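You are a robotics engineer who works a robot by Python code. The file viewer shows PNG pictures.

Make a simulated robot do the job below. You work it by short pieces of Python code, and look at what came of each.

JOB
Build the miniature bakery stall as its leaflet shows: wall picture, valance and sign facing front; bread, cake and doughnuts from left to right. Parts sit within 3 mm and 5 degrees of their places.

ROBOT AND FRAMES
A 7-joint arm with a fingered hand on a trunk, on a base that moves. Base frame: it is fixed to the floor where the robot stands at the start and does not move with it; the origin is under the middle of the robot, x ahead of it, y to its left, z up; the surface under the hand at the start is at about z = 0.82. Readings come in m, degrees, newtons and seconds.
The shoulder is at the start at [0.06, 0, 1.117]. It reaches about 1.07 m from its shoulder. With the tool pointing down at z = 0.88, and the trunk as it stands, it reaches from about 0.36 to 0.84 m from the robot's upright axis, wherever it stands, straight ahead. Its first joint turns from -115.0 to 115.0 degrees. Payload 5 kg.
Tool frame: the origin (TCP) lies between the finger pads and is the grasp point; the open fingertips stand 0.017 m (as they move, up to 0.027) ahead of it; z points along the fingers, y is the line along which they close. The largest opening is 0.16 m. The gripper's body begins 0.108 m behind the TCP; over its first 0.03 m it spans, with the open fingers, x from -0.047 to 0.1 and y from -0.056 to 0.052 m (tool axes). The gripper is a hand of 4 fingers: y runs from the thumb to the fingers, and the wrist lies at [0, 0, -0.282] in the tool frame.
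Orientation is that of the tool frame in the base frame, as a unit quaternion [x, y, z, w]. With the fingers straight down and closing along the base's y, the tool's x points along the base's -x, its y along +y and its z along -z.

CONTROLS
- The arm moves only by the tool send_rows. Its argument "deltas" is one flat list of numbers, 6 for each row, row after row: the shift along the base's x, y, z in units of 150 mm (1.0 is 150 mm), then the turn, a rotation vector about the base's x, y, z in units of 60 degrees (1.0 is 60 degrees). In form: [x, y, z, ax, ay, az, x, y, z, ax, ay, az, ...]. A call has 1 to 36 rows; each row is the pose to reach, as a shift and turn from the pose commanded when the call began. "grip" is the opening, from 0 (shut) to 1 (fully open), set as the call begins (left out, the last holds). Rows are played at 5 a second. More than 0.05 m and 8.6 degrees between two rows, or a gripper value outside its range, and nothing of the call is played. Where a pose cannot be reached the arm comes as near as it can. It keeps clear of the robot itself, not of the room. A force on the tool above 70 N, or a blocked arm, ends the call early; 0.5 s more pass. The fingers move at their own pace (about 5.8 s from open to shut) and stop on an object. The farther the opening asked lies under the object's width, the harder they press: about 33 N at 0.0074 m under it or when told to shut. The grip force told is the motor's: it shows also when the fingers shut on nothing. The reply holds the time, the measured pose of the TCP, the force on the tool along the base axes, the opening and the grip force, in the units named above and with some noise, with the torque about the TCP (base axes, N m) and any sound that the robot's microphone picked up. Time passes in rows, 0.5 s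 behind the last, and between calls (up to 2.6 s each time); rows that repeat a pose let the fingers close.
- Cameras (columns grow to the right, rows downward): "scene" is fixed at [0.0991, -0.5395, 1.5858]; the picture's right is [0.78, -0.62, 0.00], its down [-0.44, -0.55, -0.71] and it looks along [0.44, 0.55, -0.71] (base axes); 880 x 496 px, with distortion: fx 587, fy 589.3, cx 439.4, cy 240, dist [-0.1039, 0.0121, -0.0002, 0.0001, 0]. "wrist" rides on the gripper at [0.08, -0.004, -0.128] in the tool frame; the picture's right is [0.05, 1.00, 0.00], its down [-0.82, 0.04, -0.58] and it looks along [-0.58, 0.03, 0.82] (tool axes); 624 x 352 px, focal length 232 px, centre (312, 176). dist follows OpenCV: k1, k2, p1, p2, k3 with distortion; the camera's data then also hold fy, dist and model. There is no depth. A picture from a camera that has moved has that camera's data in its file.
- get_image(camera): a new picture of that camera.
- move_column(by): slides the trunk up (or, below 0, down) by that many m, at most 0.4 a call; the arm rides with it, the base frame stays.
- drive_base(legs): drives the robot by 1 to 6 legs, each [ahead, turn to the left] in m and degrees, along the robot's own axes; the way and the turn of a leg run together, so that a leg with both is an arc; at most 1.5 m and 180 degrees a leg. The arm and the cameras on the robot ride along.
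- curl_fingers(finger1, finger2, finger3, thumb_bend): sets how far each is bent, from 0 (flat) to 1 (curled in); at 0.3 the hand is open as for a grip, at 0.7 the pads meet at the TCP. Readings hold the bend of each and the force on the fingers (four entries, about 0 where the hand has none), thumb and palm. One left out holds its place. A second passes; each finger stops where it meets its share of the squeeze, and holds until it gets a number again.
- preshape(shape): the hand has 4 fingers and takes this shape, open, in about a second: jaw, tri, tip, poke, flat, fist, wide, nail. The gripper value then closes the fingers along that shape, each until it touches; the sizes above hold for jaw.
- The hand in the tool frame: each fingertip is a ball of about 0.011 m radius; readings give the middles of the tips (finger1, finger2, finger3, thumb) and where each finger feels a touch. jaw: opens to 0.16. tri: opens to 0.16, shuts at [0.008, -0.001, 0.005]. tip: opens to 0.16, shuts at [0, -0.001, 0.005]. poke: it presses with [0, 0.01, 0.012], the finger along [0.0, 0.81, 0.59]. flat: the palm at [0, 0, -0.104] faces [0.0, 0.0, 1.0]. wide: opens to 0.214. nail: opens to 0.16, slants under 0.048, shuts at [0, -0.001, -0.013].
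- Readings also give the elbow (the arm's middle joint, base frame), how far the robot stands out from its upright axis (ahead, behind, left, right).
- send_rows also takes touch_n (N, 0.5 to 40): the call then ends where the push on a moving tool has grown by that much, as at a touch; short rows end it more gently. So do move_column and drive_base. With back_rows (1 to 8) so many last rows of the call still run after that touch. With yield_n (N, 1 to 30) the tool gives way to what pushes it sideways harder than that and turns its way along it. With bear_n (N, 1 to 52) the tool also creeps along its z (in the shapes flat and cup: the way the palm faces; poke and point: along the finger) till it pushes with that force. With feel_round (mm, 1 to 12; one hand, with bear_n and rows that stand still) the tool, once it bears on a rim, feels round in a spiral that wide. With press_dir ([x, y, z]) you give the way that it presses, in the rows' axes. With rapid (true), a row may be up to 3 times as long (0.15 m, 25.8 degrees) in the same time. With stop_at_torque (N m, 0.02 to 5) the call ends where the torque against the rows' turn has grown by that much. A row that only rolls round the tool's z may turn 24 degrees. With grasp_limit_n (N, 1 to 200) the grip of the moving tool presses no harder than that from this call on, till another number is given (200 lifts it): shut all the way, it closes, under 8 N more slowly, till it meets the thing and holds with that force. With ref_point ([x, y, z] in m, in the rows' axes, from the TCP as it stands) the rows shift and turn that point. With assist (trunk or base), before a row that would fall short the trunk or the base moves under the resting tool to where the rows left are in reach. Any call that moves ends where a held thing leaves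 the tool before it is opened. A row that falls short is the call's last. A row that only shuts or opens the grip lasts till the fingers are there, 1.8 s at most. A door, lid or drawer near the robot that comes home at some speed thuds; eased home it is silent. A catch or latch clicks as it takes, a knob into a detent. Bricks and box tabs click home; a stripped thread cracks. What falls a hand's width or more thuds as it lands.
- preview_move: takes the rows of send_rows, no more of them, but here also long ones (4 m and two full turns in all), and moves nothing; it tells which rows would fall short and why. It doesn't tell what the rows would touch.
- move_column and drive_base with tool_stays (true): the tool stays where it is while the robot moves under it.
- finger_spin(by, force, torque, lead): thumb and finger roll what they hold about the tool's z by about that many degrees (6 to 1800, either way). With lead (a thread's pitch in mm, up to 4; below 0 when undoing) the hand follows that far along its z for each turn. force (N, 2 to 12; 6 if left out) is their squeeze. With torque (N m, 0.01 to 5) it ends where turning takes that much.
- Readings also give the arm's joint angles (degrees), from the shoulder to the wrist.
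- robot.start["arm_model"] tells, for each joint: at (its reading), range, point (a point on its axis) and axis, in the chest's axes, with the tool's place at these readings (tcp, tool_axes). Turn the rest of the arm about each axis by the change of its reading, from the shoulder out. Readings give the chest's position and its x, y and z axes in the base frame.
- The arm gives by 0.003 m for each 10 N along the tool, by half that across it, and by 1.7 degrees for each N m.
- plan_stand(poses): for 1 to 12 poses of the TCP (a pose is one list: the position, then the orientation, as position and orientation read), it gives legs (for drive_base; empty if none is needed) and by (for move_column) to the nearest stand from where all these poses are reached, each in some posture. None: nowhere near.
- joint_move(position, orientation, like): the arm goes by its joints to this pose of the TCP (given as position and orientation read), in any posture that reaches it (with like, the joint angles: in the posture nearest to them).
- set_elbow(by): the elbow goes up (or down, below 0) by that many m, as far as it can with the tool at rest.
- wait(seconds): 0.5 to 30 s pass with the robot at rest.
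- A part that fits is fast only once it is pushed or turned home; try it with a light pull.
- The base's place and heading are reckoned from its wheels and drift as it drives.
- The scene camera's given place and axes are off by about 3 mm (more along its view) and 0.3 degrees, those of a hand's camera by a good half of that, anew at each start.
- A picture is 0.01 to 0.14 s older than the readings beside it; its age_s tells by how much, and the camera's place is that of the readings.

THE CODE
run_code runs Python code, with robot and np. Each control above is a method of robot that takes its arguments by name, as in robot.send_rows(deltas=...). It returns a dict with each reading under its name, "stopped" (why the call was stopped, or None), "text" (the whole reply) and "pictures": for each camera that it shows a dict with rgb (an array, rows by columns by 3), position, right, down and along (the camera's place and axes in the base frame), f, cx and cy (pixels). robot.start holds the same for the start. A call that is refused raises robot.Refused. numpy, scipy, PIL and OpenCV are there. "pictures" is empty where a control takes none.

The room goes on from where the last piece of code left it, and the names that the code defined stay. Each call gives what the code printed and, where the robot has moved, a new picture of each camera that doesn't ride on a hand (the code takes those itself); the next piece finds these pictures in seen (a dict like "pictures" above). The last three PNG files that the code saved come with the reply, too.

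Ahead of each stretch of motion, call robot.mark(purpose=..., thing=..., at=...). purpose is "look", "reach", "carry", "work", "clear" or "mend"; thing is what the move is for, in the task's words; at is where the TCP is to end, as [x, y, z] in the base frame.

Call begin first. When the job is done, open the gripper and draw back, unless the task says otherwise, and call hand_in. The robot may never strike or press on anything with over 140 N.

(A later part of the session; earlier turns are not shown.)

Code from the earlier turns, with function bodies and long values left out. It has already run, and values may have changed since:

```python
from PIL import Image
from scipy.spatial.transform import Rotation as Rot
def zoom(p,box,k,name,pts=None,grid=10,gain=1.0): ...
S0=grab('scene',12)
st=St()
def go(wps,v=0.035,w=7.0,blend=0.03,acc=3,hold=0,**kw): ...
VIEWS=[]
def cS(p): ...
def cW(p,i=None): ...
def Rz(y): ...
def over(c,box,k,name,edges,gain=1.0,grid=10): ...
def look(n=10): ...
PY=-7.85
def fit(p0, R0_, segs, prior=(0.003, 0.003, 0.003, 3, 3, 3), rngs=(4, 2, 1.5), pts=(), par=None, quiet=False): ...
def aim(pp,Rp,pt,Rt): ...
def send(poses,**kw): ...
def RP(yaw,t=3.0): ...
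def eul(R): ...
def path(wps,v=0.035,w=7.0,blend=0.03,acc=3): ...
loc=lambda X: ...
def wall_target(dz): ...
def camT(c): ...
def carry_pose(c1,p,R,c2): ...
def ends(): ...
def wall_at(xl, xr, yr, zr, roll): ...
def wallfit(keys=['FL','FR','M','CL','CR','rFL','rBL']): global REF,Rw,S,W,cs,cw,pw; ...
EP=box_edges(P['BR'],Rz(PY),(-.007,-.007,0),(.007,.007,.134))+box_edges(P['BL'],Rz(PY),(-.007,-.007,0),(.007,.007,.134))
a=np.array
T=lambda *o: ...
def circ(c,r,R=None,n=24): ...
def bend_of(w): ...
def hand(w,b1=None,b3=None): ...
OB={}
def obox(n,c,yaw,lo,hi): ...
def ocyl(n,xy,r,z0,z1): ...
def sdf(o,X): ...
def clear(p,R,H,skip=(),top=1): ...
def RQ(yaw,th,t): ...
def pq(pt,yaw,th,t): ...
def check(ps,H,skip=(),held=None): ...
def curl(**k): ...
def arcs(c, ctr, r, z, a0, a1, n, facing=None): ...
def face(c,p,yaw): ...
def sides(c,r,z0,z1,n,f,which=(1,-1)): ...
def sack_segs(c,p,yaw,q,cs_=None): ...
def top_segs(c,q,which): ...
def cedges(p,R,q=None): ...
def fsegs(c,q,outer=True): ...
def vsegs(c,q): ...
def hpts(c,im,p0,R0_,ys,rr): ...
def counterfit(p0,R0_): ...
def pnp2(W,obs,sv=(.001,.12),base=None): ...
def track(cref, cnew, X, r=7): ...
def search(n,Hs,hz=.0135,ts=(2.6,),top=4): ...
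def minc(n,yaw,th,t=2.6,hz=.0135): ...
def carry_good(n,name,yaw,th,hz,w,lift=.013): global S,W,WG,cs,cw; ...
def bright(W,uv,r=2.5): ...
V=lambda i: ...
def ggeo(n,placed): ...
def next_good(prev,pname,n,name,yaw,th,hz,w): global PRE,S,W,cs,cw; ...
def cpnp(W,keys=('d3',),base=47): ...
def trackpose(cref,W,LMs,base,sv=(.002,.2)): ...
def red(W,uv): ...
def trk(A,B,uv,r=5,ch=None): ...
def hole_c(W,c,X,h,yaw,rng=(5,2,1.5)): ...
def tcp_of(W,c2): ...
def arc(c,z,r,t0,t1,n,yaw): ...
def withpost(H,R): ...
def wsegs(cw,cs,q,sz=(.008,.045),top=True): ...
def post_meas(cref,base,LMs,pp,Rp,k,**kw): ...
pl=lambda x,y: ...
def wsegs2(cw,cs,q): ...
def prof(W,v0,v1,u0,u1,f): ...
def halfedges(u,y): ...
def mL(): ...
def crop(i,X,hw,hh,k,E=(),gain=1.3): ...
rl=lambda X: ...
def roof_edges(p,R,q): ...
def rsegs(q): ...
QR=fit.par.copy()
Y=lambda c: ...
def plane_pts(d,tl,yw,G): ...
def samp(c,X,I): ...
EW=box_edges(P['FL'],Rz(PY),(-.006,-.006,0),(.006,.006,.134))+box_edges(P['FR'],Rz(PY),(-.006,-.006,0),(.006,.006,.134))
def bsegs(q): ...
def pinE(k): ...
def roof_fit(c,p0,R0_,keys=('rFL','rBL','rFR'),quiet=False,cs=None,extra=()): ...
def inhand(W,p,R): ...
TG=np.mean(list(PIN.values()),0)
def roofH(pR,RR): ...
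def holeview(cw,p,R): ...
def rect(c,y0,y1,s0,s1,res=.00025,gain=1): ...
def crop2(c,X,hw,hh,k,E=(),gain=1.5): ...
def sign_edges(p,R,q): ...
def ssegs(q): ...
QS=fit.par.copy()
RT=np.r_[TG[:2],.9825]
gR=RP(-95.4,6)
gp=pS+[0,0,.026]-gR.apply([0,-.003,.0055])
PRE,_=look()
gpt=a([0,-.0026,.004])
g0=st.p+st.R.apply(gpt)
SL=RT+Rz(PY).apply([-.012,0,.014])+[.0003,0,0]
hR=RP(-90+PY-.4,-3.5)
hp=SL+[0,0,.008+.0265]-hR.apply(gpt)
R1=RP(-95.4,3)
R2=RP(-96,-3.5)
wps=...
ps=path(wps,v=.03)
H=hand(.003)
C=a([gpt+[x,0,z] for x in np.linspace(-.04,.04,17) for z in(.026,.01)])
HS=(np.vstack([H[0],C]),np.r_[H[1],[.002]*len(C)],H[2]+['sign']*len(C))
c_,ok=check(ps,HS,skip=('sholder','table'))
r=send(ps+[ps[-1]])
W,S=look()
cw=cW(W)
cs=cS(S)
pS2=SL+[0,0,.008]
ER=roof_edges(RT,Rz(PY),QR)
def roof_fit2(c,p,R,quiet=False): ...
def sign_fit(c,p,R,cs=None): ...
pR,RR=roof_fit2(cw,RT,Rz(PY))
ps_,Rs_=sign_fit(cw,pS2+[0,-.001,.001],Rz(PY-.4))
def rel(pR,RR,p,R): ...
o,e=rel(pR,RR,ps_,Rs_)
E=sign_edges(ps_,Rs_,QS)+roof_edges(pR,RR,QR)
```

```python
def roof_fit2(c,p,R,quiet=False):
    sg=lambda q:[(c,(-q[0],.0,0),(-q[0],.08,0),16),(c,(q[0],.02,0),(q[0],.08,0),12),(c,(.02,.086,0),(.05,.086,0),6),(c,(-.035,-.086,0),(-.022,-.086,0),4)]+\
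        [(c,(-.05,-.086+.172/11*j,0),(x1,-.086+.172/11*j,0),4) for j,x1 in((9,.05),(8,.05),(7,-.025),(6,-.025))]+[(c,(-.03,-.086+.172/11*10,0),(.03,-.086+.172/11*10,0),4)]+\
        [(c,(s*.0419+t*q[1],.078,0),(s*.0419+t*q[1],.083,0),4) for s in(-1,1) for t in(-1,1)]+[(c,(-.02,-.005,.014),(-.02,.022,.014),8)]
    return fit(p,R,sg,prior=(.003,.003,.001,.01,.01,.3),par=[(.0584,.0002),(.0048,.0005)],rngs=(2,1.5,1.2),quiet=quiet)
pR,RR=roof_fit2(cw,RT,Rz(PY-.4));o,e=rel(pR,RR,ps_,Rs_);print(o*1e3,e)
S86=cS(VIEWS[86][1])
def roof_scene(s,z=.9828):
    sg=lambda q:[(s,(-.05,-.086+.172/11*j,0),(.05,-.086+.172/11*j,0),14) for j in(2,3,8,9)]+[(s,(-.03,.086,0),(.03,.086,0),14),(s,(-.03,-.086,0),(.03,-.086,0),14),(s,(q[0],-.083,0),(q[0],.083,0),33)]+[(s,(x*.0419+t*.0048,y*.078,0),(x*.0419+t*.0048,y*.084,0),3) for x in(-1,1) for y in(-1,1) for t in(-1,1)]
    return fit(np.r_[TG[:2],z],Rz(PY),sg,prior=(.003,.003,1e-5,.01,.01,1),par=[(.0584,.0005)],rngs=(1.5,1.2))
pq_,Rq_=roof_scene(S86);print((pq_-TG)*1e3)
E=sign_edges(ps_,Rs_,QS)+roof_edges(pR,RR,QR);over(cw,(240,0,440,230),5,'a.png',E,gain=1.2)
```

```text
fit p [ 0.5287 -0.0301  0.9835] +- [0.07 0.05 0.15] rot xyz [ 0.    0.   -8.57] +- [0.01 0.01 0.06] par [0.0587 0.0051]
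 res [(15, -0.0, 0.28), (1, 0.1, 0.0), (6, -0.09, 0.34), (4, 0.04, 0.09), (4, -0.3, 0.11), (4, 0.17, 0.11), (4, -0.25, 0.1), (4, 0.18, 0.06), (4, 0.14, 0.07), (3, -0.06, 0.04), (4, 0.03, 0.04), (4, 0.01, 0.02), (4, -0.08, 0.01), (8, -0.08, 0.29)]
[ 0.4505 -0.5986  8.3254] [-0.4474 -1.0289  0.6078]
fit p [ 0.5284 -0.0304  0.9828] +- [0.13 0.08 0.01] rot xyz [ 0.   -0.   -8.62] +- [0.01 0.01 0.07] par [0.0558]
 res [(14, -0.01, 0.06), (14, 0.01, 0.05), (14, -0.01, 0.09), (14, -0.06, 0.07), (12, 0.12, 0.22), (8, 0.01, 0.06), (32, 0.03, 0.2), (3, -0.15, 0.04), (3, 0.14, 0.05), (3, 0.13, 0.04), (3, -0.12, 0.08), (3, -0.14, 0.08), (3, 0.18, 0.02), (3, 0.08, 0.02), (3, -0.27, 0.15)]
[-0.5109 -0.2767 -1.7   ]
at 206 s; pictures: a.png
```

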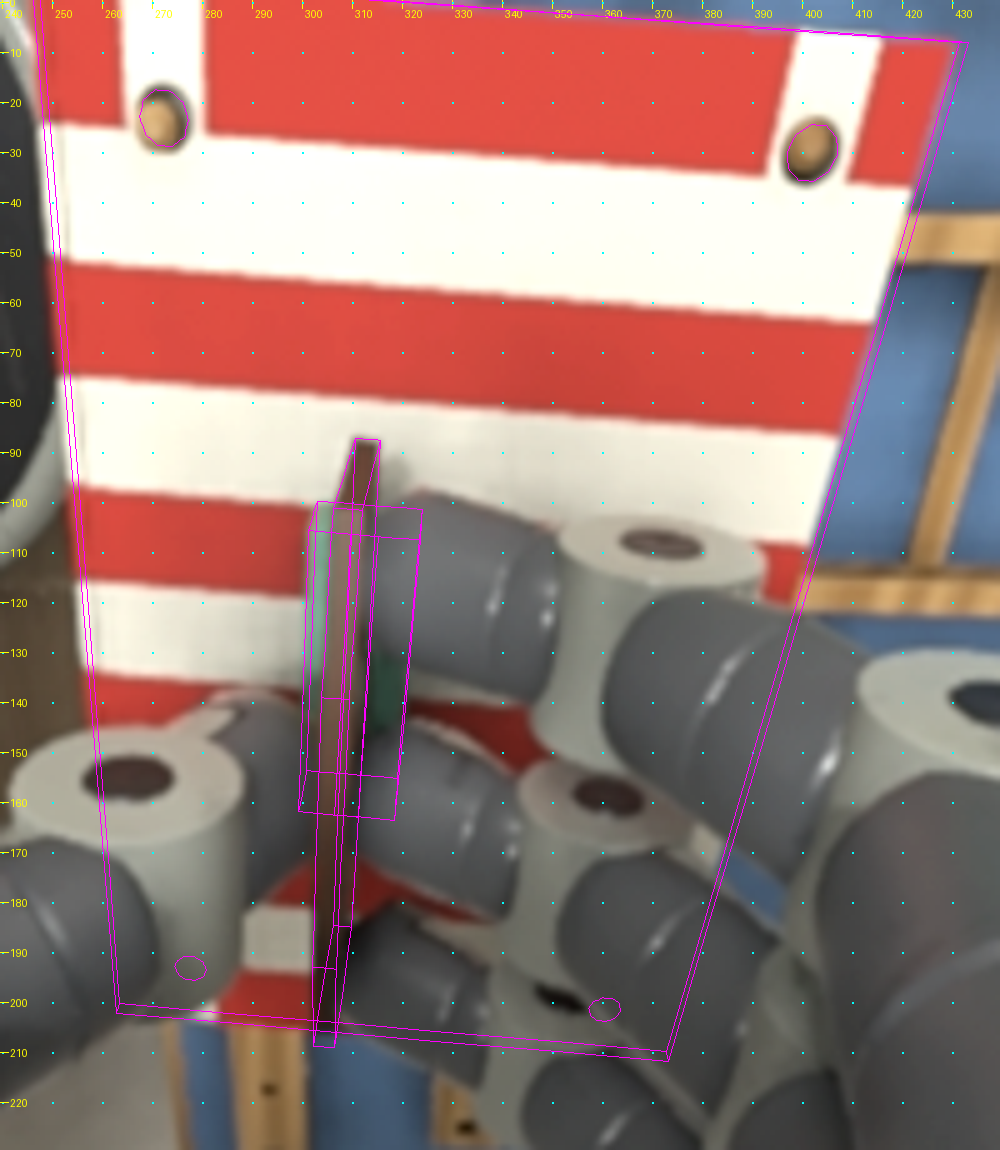

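```python
ps_,Rs_=sign_fit(cw,ps_+[0,0,-.002],Rz(-8)*Rot.from_euler('xy',[.5,-1],degrees=True));o,e=rel(pR,RR,ps_,Rs_);print(o*1e3,e)
assert np.linalg.norm(o[:2])<.002 and np.abs(e).max()<2.5
Rcur=RR*Rot.from_euler('xyz',[0,e[1],e[2]],degrees=True)
tp,tR=aim(ps_,Rcur,pR+RR.apply([-.012,0,.004]),RR);print(tp,eul(tR))
p=st.p.copy();r=send([(np.r_[tp[:2],z],tR) for z in np.arange(p[2]-.002,tp[2]-.0075,-.0028)],touch_n=2.0);print(r['fingertips'],'above seat',(st.p[2]-tp[2])*1e3)
W,S=look();cw=cW(W);cs=cS(S);p1,R1=carry_pose(cW(V(89)),ps_,Rs_,cw)
pR2,RR2=roof_fit2(cw,pR,RR);p2,R2=sign_fit(cw,p1,R1);print(*rel(pR2,RR2,p1,R1),*rel(pR2,RR2,p2,R2))
zoom(cw,(250,70,380,230),7,'a.png',gain=1.4);zoom(cs,(400,165,490,245),12,'c.png',gain=1.6)
```

```text
fit p [ 0.5169 -0.0298  1.0022] +- [0.15 0.22 0.37] rot xyz [-0.2  -1.13 -7.97] +- [0.27 0.23 0.1 ] par [0.0019]
 res [(3, -0.01, 0.08), (3, 0.03, 0.21), (3, 0.02, 0.06), (6, 0.1, 0.1), (5, 0.06, 0.04), (6, 0.14, 0.17), (2, -0.1, 0.0), (1, -0.24, 0.0), (2, -0.58, 0.02), (10, 0.07, 0.29), (10, -0.04, 0.18)]
[ 0.334  -1.4525  4.7046] [-0.0375 -1.1433  0.6035]
[ 0.5206 -0.0276  1.0201] [-98.8534  -0.0057  -4.6432]
t 208.5 stop stopped in row 8: the force on the tool changed by as much as was aske cmd [ 0.5206 -0.0276  1.0149] pos [0.5213, -0.0273, 1.0157] zyx [-98.9   4.4   0.9] F [0.6, 1.4, 0.8] T [0.0, 0.03, -0.02] w 0.0224 [4.6, 4.3, 4.6, 0.0, 13.6, 0.0]
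   > touch: [[0.03, -0.0018, 0.0029], [-0.0003, -0.0022, 0.0044], [-0.0294, -0.0025, 0.0039], [0.0003, -0.0063, 0.0043]]
[[0.0299, 0.0076, 0.0033], [0.0, 0.007, 0.0035], [-0.0295, 0.0071, 0.0029], [-0.0001, -0.0149, 0.0059]] above seat -5.114449619318062
view 90 rep-cmd [ 0.6  0.1 -0.5]
fit p [ 0.5282 -0.0303  0.9821] +- [0.09 0.05 0.14] rot xyz [-0.    0.   -8.78] +- [0.01 0.01 0.06] par [0.0586 0.0051]
 res [(16, 0.02, 0.1), 0, (6, -0.0, 0.27), (4, -0.33, 0.28), (4, -0.26, 0.01), (3, 0.28, 0.18), (4, -0.19, 0.08), (4, 0.13, 0.1), (4, 0.16, 0.09), (4, -0.12, 0.07), (4, -0.18, 0.06), (4, 0.07, 0.02), (4, 0.11, 0.04), (5, 0.02, 0.35)]
fit p [ 0.517  -0.0283  0.9824] +- [0.17 0.23 0.38] rot xyz [-0.08 -1.   -8.56] +- [0.27 0.25 0.11] par [0.0019]
 res [(3, 0.02, 0.13), (3, 0.02, 0.2), (3, 0.01, 0.03), (6, 0.04, 0.17), (5, 0.1, 0.14), (6, -0.08, 0.19), (2, 0.14, 0.05), (1, 0.35, 0.0), (4, -0.19, 0.45), (10, -0.03, 0.21), (10, -0.02, 0.18)]
[ 0.0004  0.0003 -0.0137] [-0.0354 -0.0004  0.2098] [ 0.0006  0.0003 -0.0137] [ 0.0705 -0.9977  0.2212]
at 209 s; pictures: scene, a.png, c.png
```

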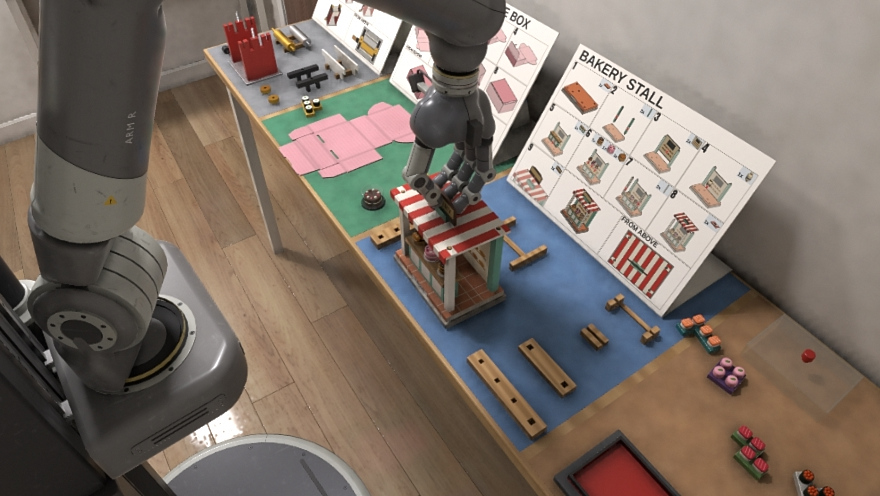

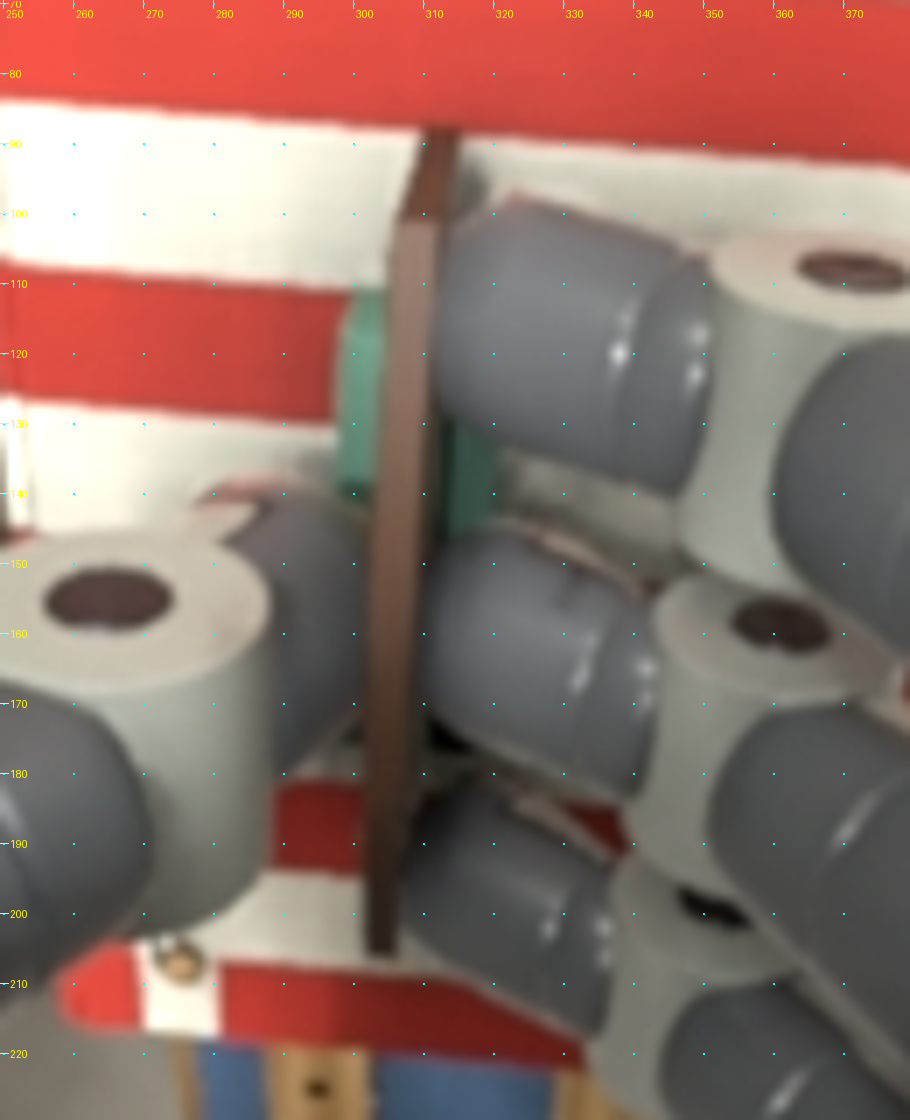

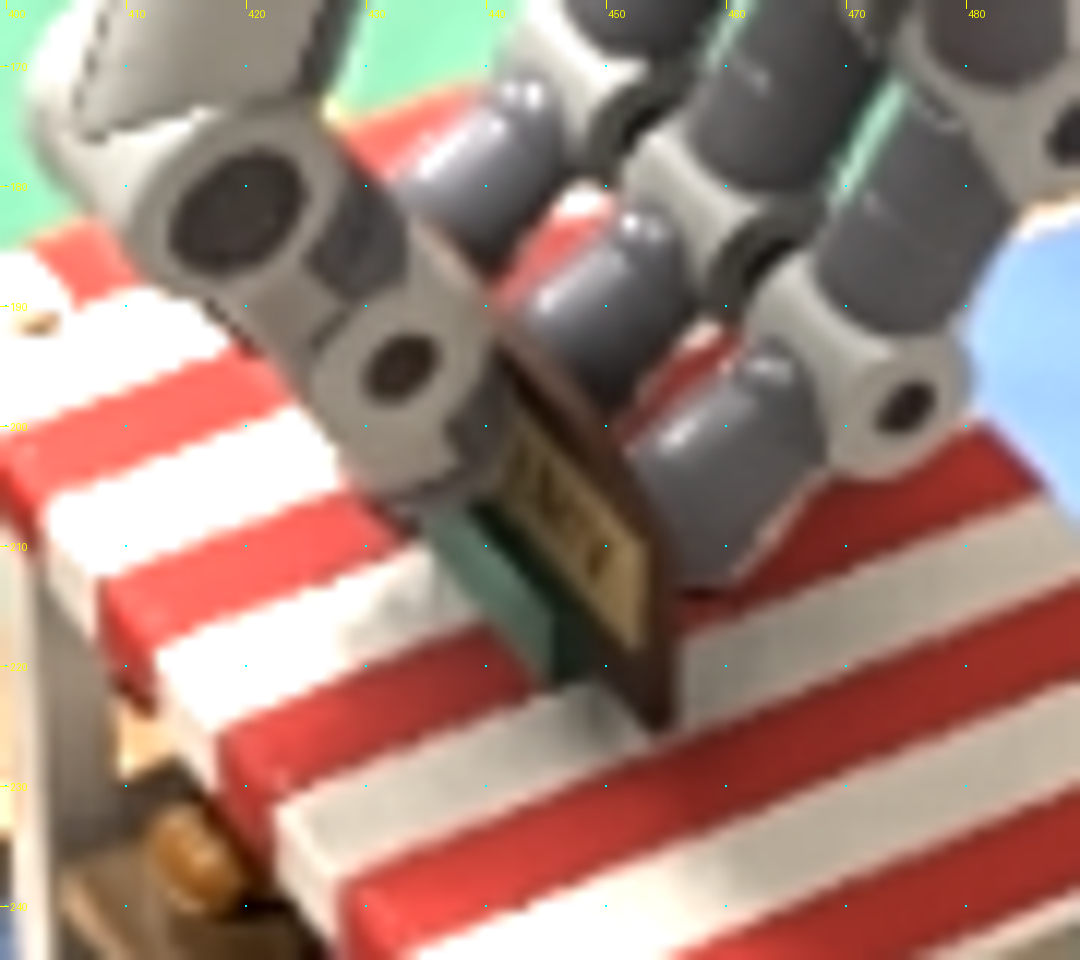

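```python
fin=a([.43,.07,1.13])
robot.mark(purpose='clear',thing='sign',at=list(fin))
r=curl(finger1=.67,finger2=.67,finger3=.67,thumb_bend=.65);assert max(r['finger forces'])<1.5
Wr,Sr=look();cw=cW(Wr);pR3,RR3=roof_fit2(cw,pR2,RR2);p3,R3=sign_fit(cw,p2,R2);print(*rel(pR3,RR3,p3,R3))
obox('sign',p3,-8.6,(-.002,-.04,0),(.002,.04,.036))
ps=path([(st.p+[0,0,.07],st.R,.035),(fin,RP(-95,0))],v=.028);c_,ok=check(ps,hand(.014),skip=('block',));assert ok and c_>2
r=send(ps[:3]);print(st.p)
r=send(ps[3:],grip=1.0)
W,S=look();cs=cS(S);pq_,Rq_=roof_scene(cs);print((pq_-TG)*1e3)
E=sign_edges(p3,R3,QS)+EW+EP
Image.fromarray(np.hstack([zoom(cs,(380,155,520,330),6,None,gain=1.2),over(cs,(380,155,520,330),6,None,E,gain=1.2)])).save('c.png');zoom(W,(0,0,624,352),2,'a.png',grid=50,gain=1.1)
```

```text
t 209.8 stop None cmd [ 0.5206 -0.0276  1.0149] pos [0.5213, -0.0273, 1.0157] zyx [-98.9   4.4   0.9] F [-0.2, -0.3, 0.7] T [0.0, 0.0, 0.01] w 0.0353 [0.0, 0.0, 0.0, 0.1, 0.0, 0.0]
   > mean force: [0.17, 0.08, 0.09]
[0.67, 0.67, 0.67, 0.64] [[0.0293, 0.0174, 0.0057], [0.0001, 0.0171, 0.0058], [-0.0304, 0.0167, 0.0059], [0.0004, -0.0232, 0.0045]]
view 91 rep-cmd [ 0.6  0.2 -0.5]
fit p [ 0.5283 -0.0304  0.982 ] +- [0.07 0.05 0.13] rot xyz [-0.    0.   -8.74] +- [0.01 0.01 0.05] par [0.0587 0.0051]
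 res [(16, 0.02, 0.12), (1, -0.15, 0.0), (6, -0.01, 0.3), (4, -0.3, 0.34), (4, -0.24, 0.06), (3, 0.26, 0.12), (4, -0.19, 0.08), (4, 0.14, 0.1), (4, 0.14, 0.13), (4, -0.06, 0.08), (4, -0.1, 0.07), (4, 0.07, 0.04), (4, 0.09, 0.04), (7, -0.0, 0.27)]
fit p [ 0.5168 -0.0283  0.9824] +- [0.16 0.22 0.37] rot xyz [-0.19 -1.03 -8.71] +- [0.24 0.23 0.1 ] par [0.002]
 res [(3, 0.0, 0.12), (3, 0.01, 0.06), (3, 0.01, 0.02), (6, 0.01, 0.12), (5, 0.06, 0.06), (6, 0.0, 0.23), (2, 0.05, 0.01), (1, -0.74, 0.0), (4, -0.1, 0.46), (10, 0.04, 0.21), (10, -0.04, 0.14)]
[ 0.0003  0.0003 -0.0136] [-0.0278 -1.044   0.0277]
rows 11 least clearance (0.7, 'sign', 'th2', 0) reach True
Traceback (most recent call last):
  File "code145", line 6, in <module>
    ps=path([(st.p+[0,0,.07],st.R,.035),(fin,RP(-95,0))],v=.028);c_,ok=check(ps,hand(.014),skip=('block',));assert ok and c_>2
                                                                                                                   ^^^^^^^^^^^
AssertionError
at 210 s; pictures: scene
```

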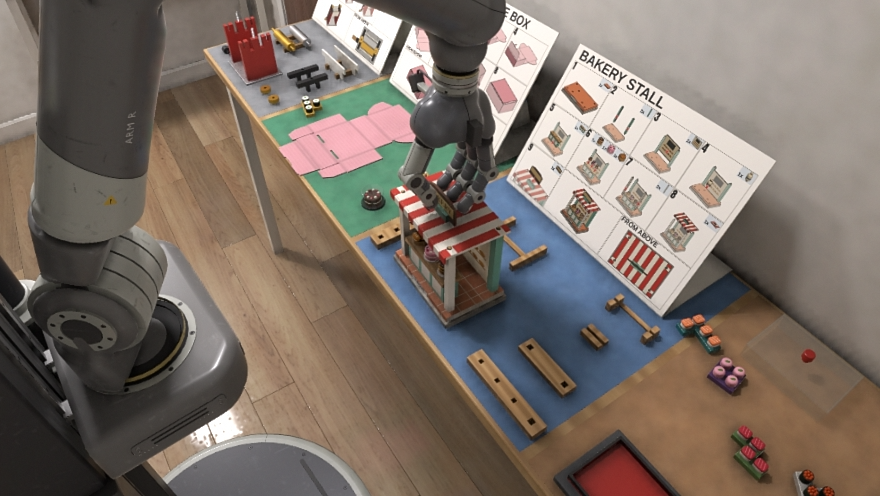

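```python
ps=path([(st.p+[0,0,.085],st.R,.035),(fin,RP(-95,0))],v=.028)
print([p for p,R in ps[:5]]);c_,ok=check(ps,hand(.021),skip=('block',));assert ok and c_>2
r=send(ps[:3])
r=send(ps[3:],grip=1.0)
W,S=look();cs=cS(S);pq_,Rq_=roof_scene(cs);print((pq_-TG)*1e3)
E=sign_edges(p3,R3,QS)+EW+EP
Image.fromarray(np.hstack([zoom(cs,(380,155,520,330),6,None,gain=1.2),over(cs,(380,155,520,330),6,None,E,gain=1.2)])).save('c.png');zoom(W,(0,0,624,352),2,'a.png',grid=50,gain=1.1)
Image.fromarray(np.vstack([S0['rgb'],S['rgb']])).save('b.png')
```

```text
[array([ 0.5206, -0.0276,  1.0216]), array([ 0.5206, -0.0276,  1.0348]), array([ 0.5206, -0.0276,  1.0546]), array([ 0.5191, -0.026 ,  1.0808]), array([ 0.5084, -0.0144,  1.1013])]
rows 11 least clearance (4.5, 'sign', 'th2', 0) reach True
t 210.8 stop None cmd [ 0.5206 -0.0276  1.0546] pos [0.5198, -0.0269, 1.0553] zyx [-98.9   4.3   0.8] F [-0.3, 0.7, -0.2] T [0.0, 0.0, 0.01] w 0.0352 [0.0, 0.0, 0.0, 0.0, 0.0, 0.0]
t 212.8 stop None cmd [0.43 0.07 1.13] pos [0.4289, 0.0694, 1.1305] zyx [-95.1  -0.1   0.1] F [0.2, -0.1, -0.2] T [0.03, 0.01, 0.0] w 0.1601 [0.1, 0.0, 0.1, 0.0, 0.0, 0.0]
view 92 rep-cmd [0.7 1.6 0. ]
fit p [ 0.5283 -0.0304  0.9828] +- [0.12 0.08 0.01] rot xyz [ 0.   -0.   -8.67] +- [0.01 0.01 0.07] par [0.0558]
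 res [(14, -0.04, 0.05), (13, 0.0, 0.05), (13, -0.02, 0.35), (13, 0.1, 0.31), (12, 0.06, 0.17), (13, 0.04, 0.07), (32, 0.02, 0.19), (3, -0.11, 0.03), (3, 0.13, 0.03), (3, 0.11, 0.06), (3, -0.11, 0.09), (3, -0.14, 0.07), (3, 0.11, 0.04), (3, 0.05, 0.02), (3, -0.26, 0.16)]
[-0.6178 -0.2515 -1.7   ]
at 213 s; pictures: scene, c.png, a.png, b.png
```

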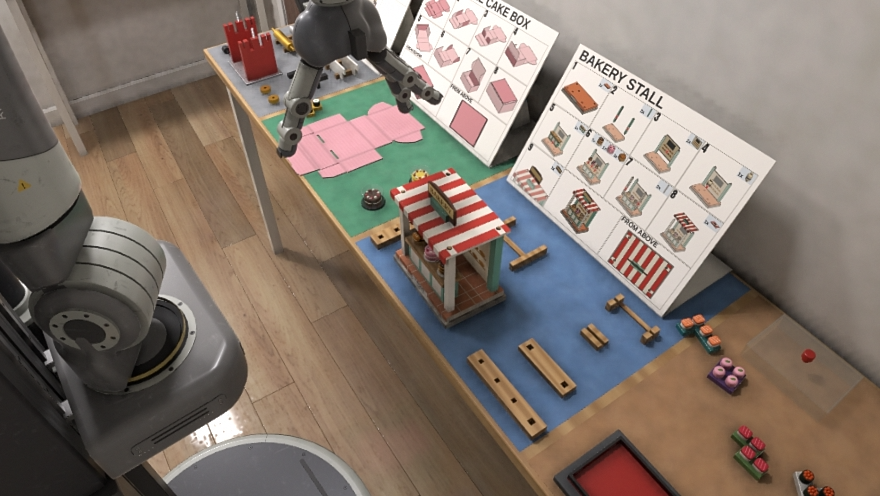

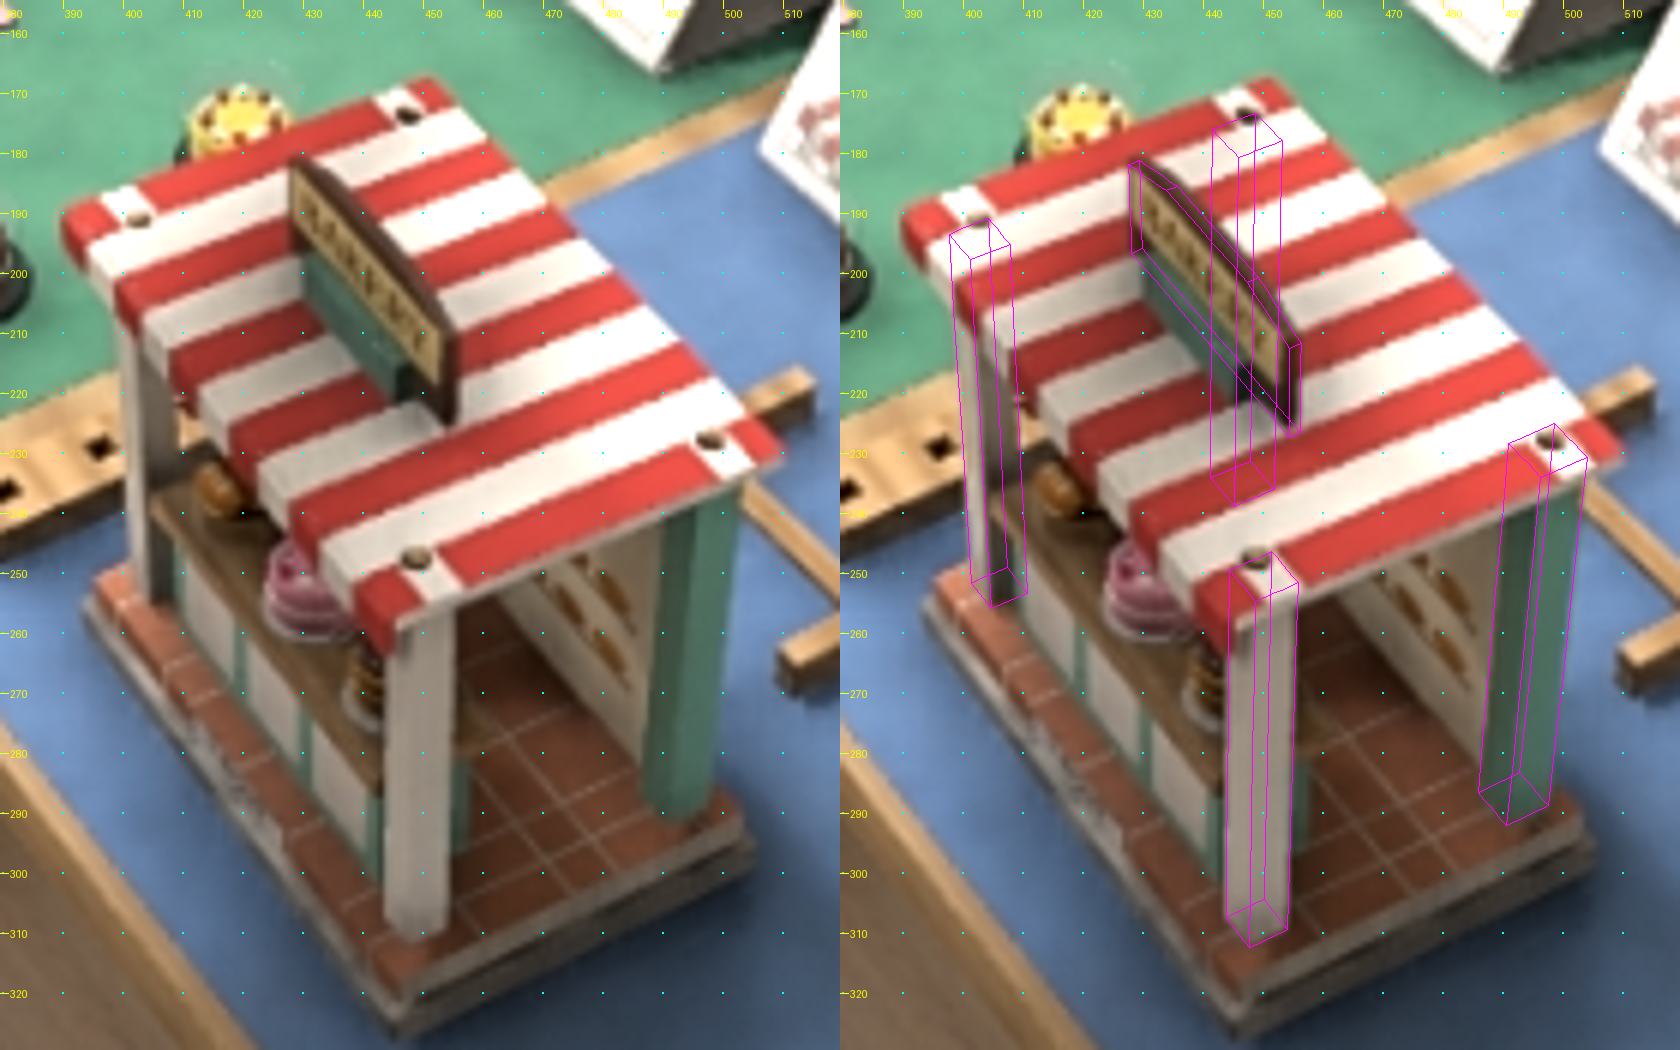

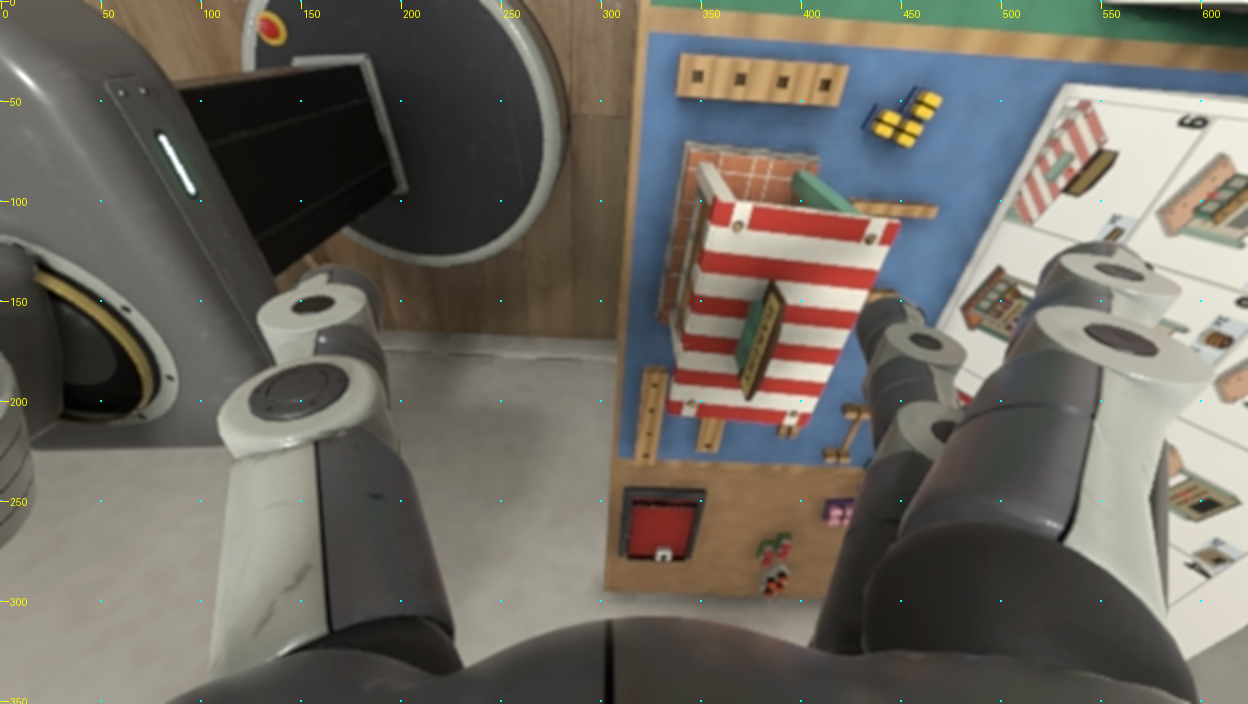

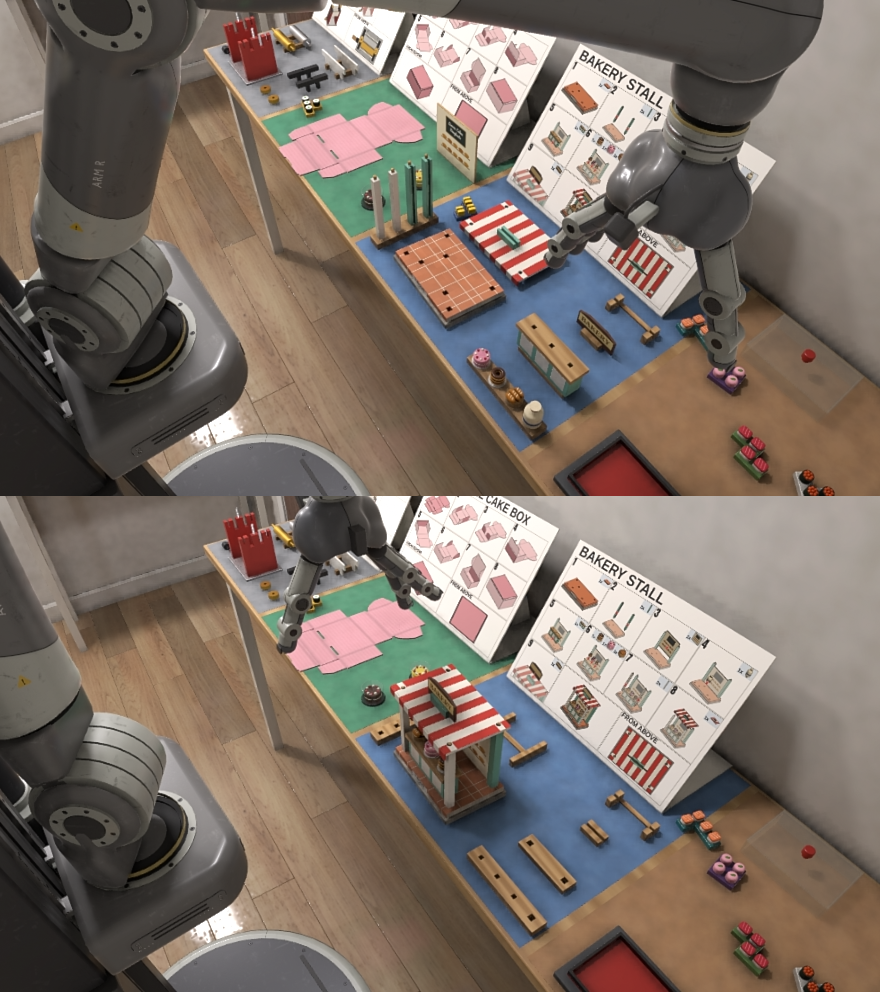

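Request:
hand_in()

```text
Handed in.
```

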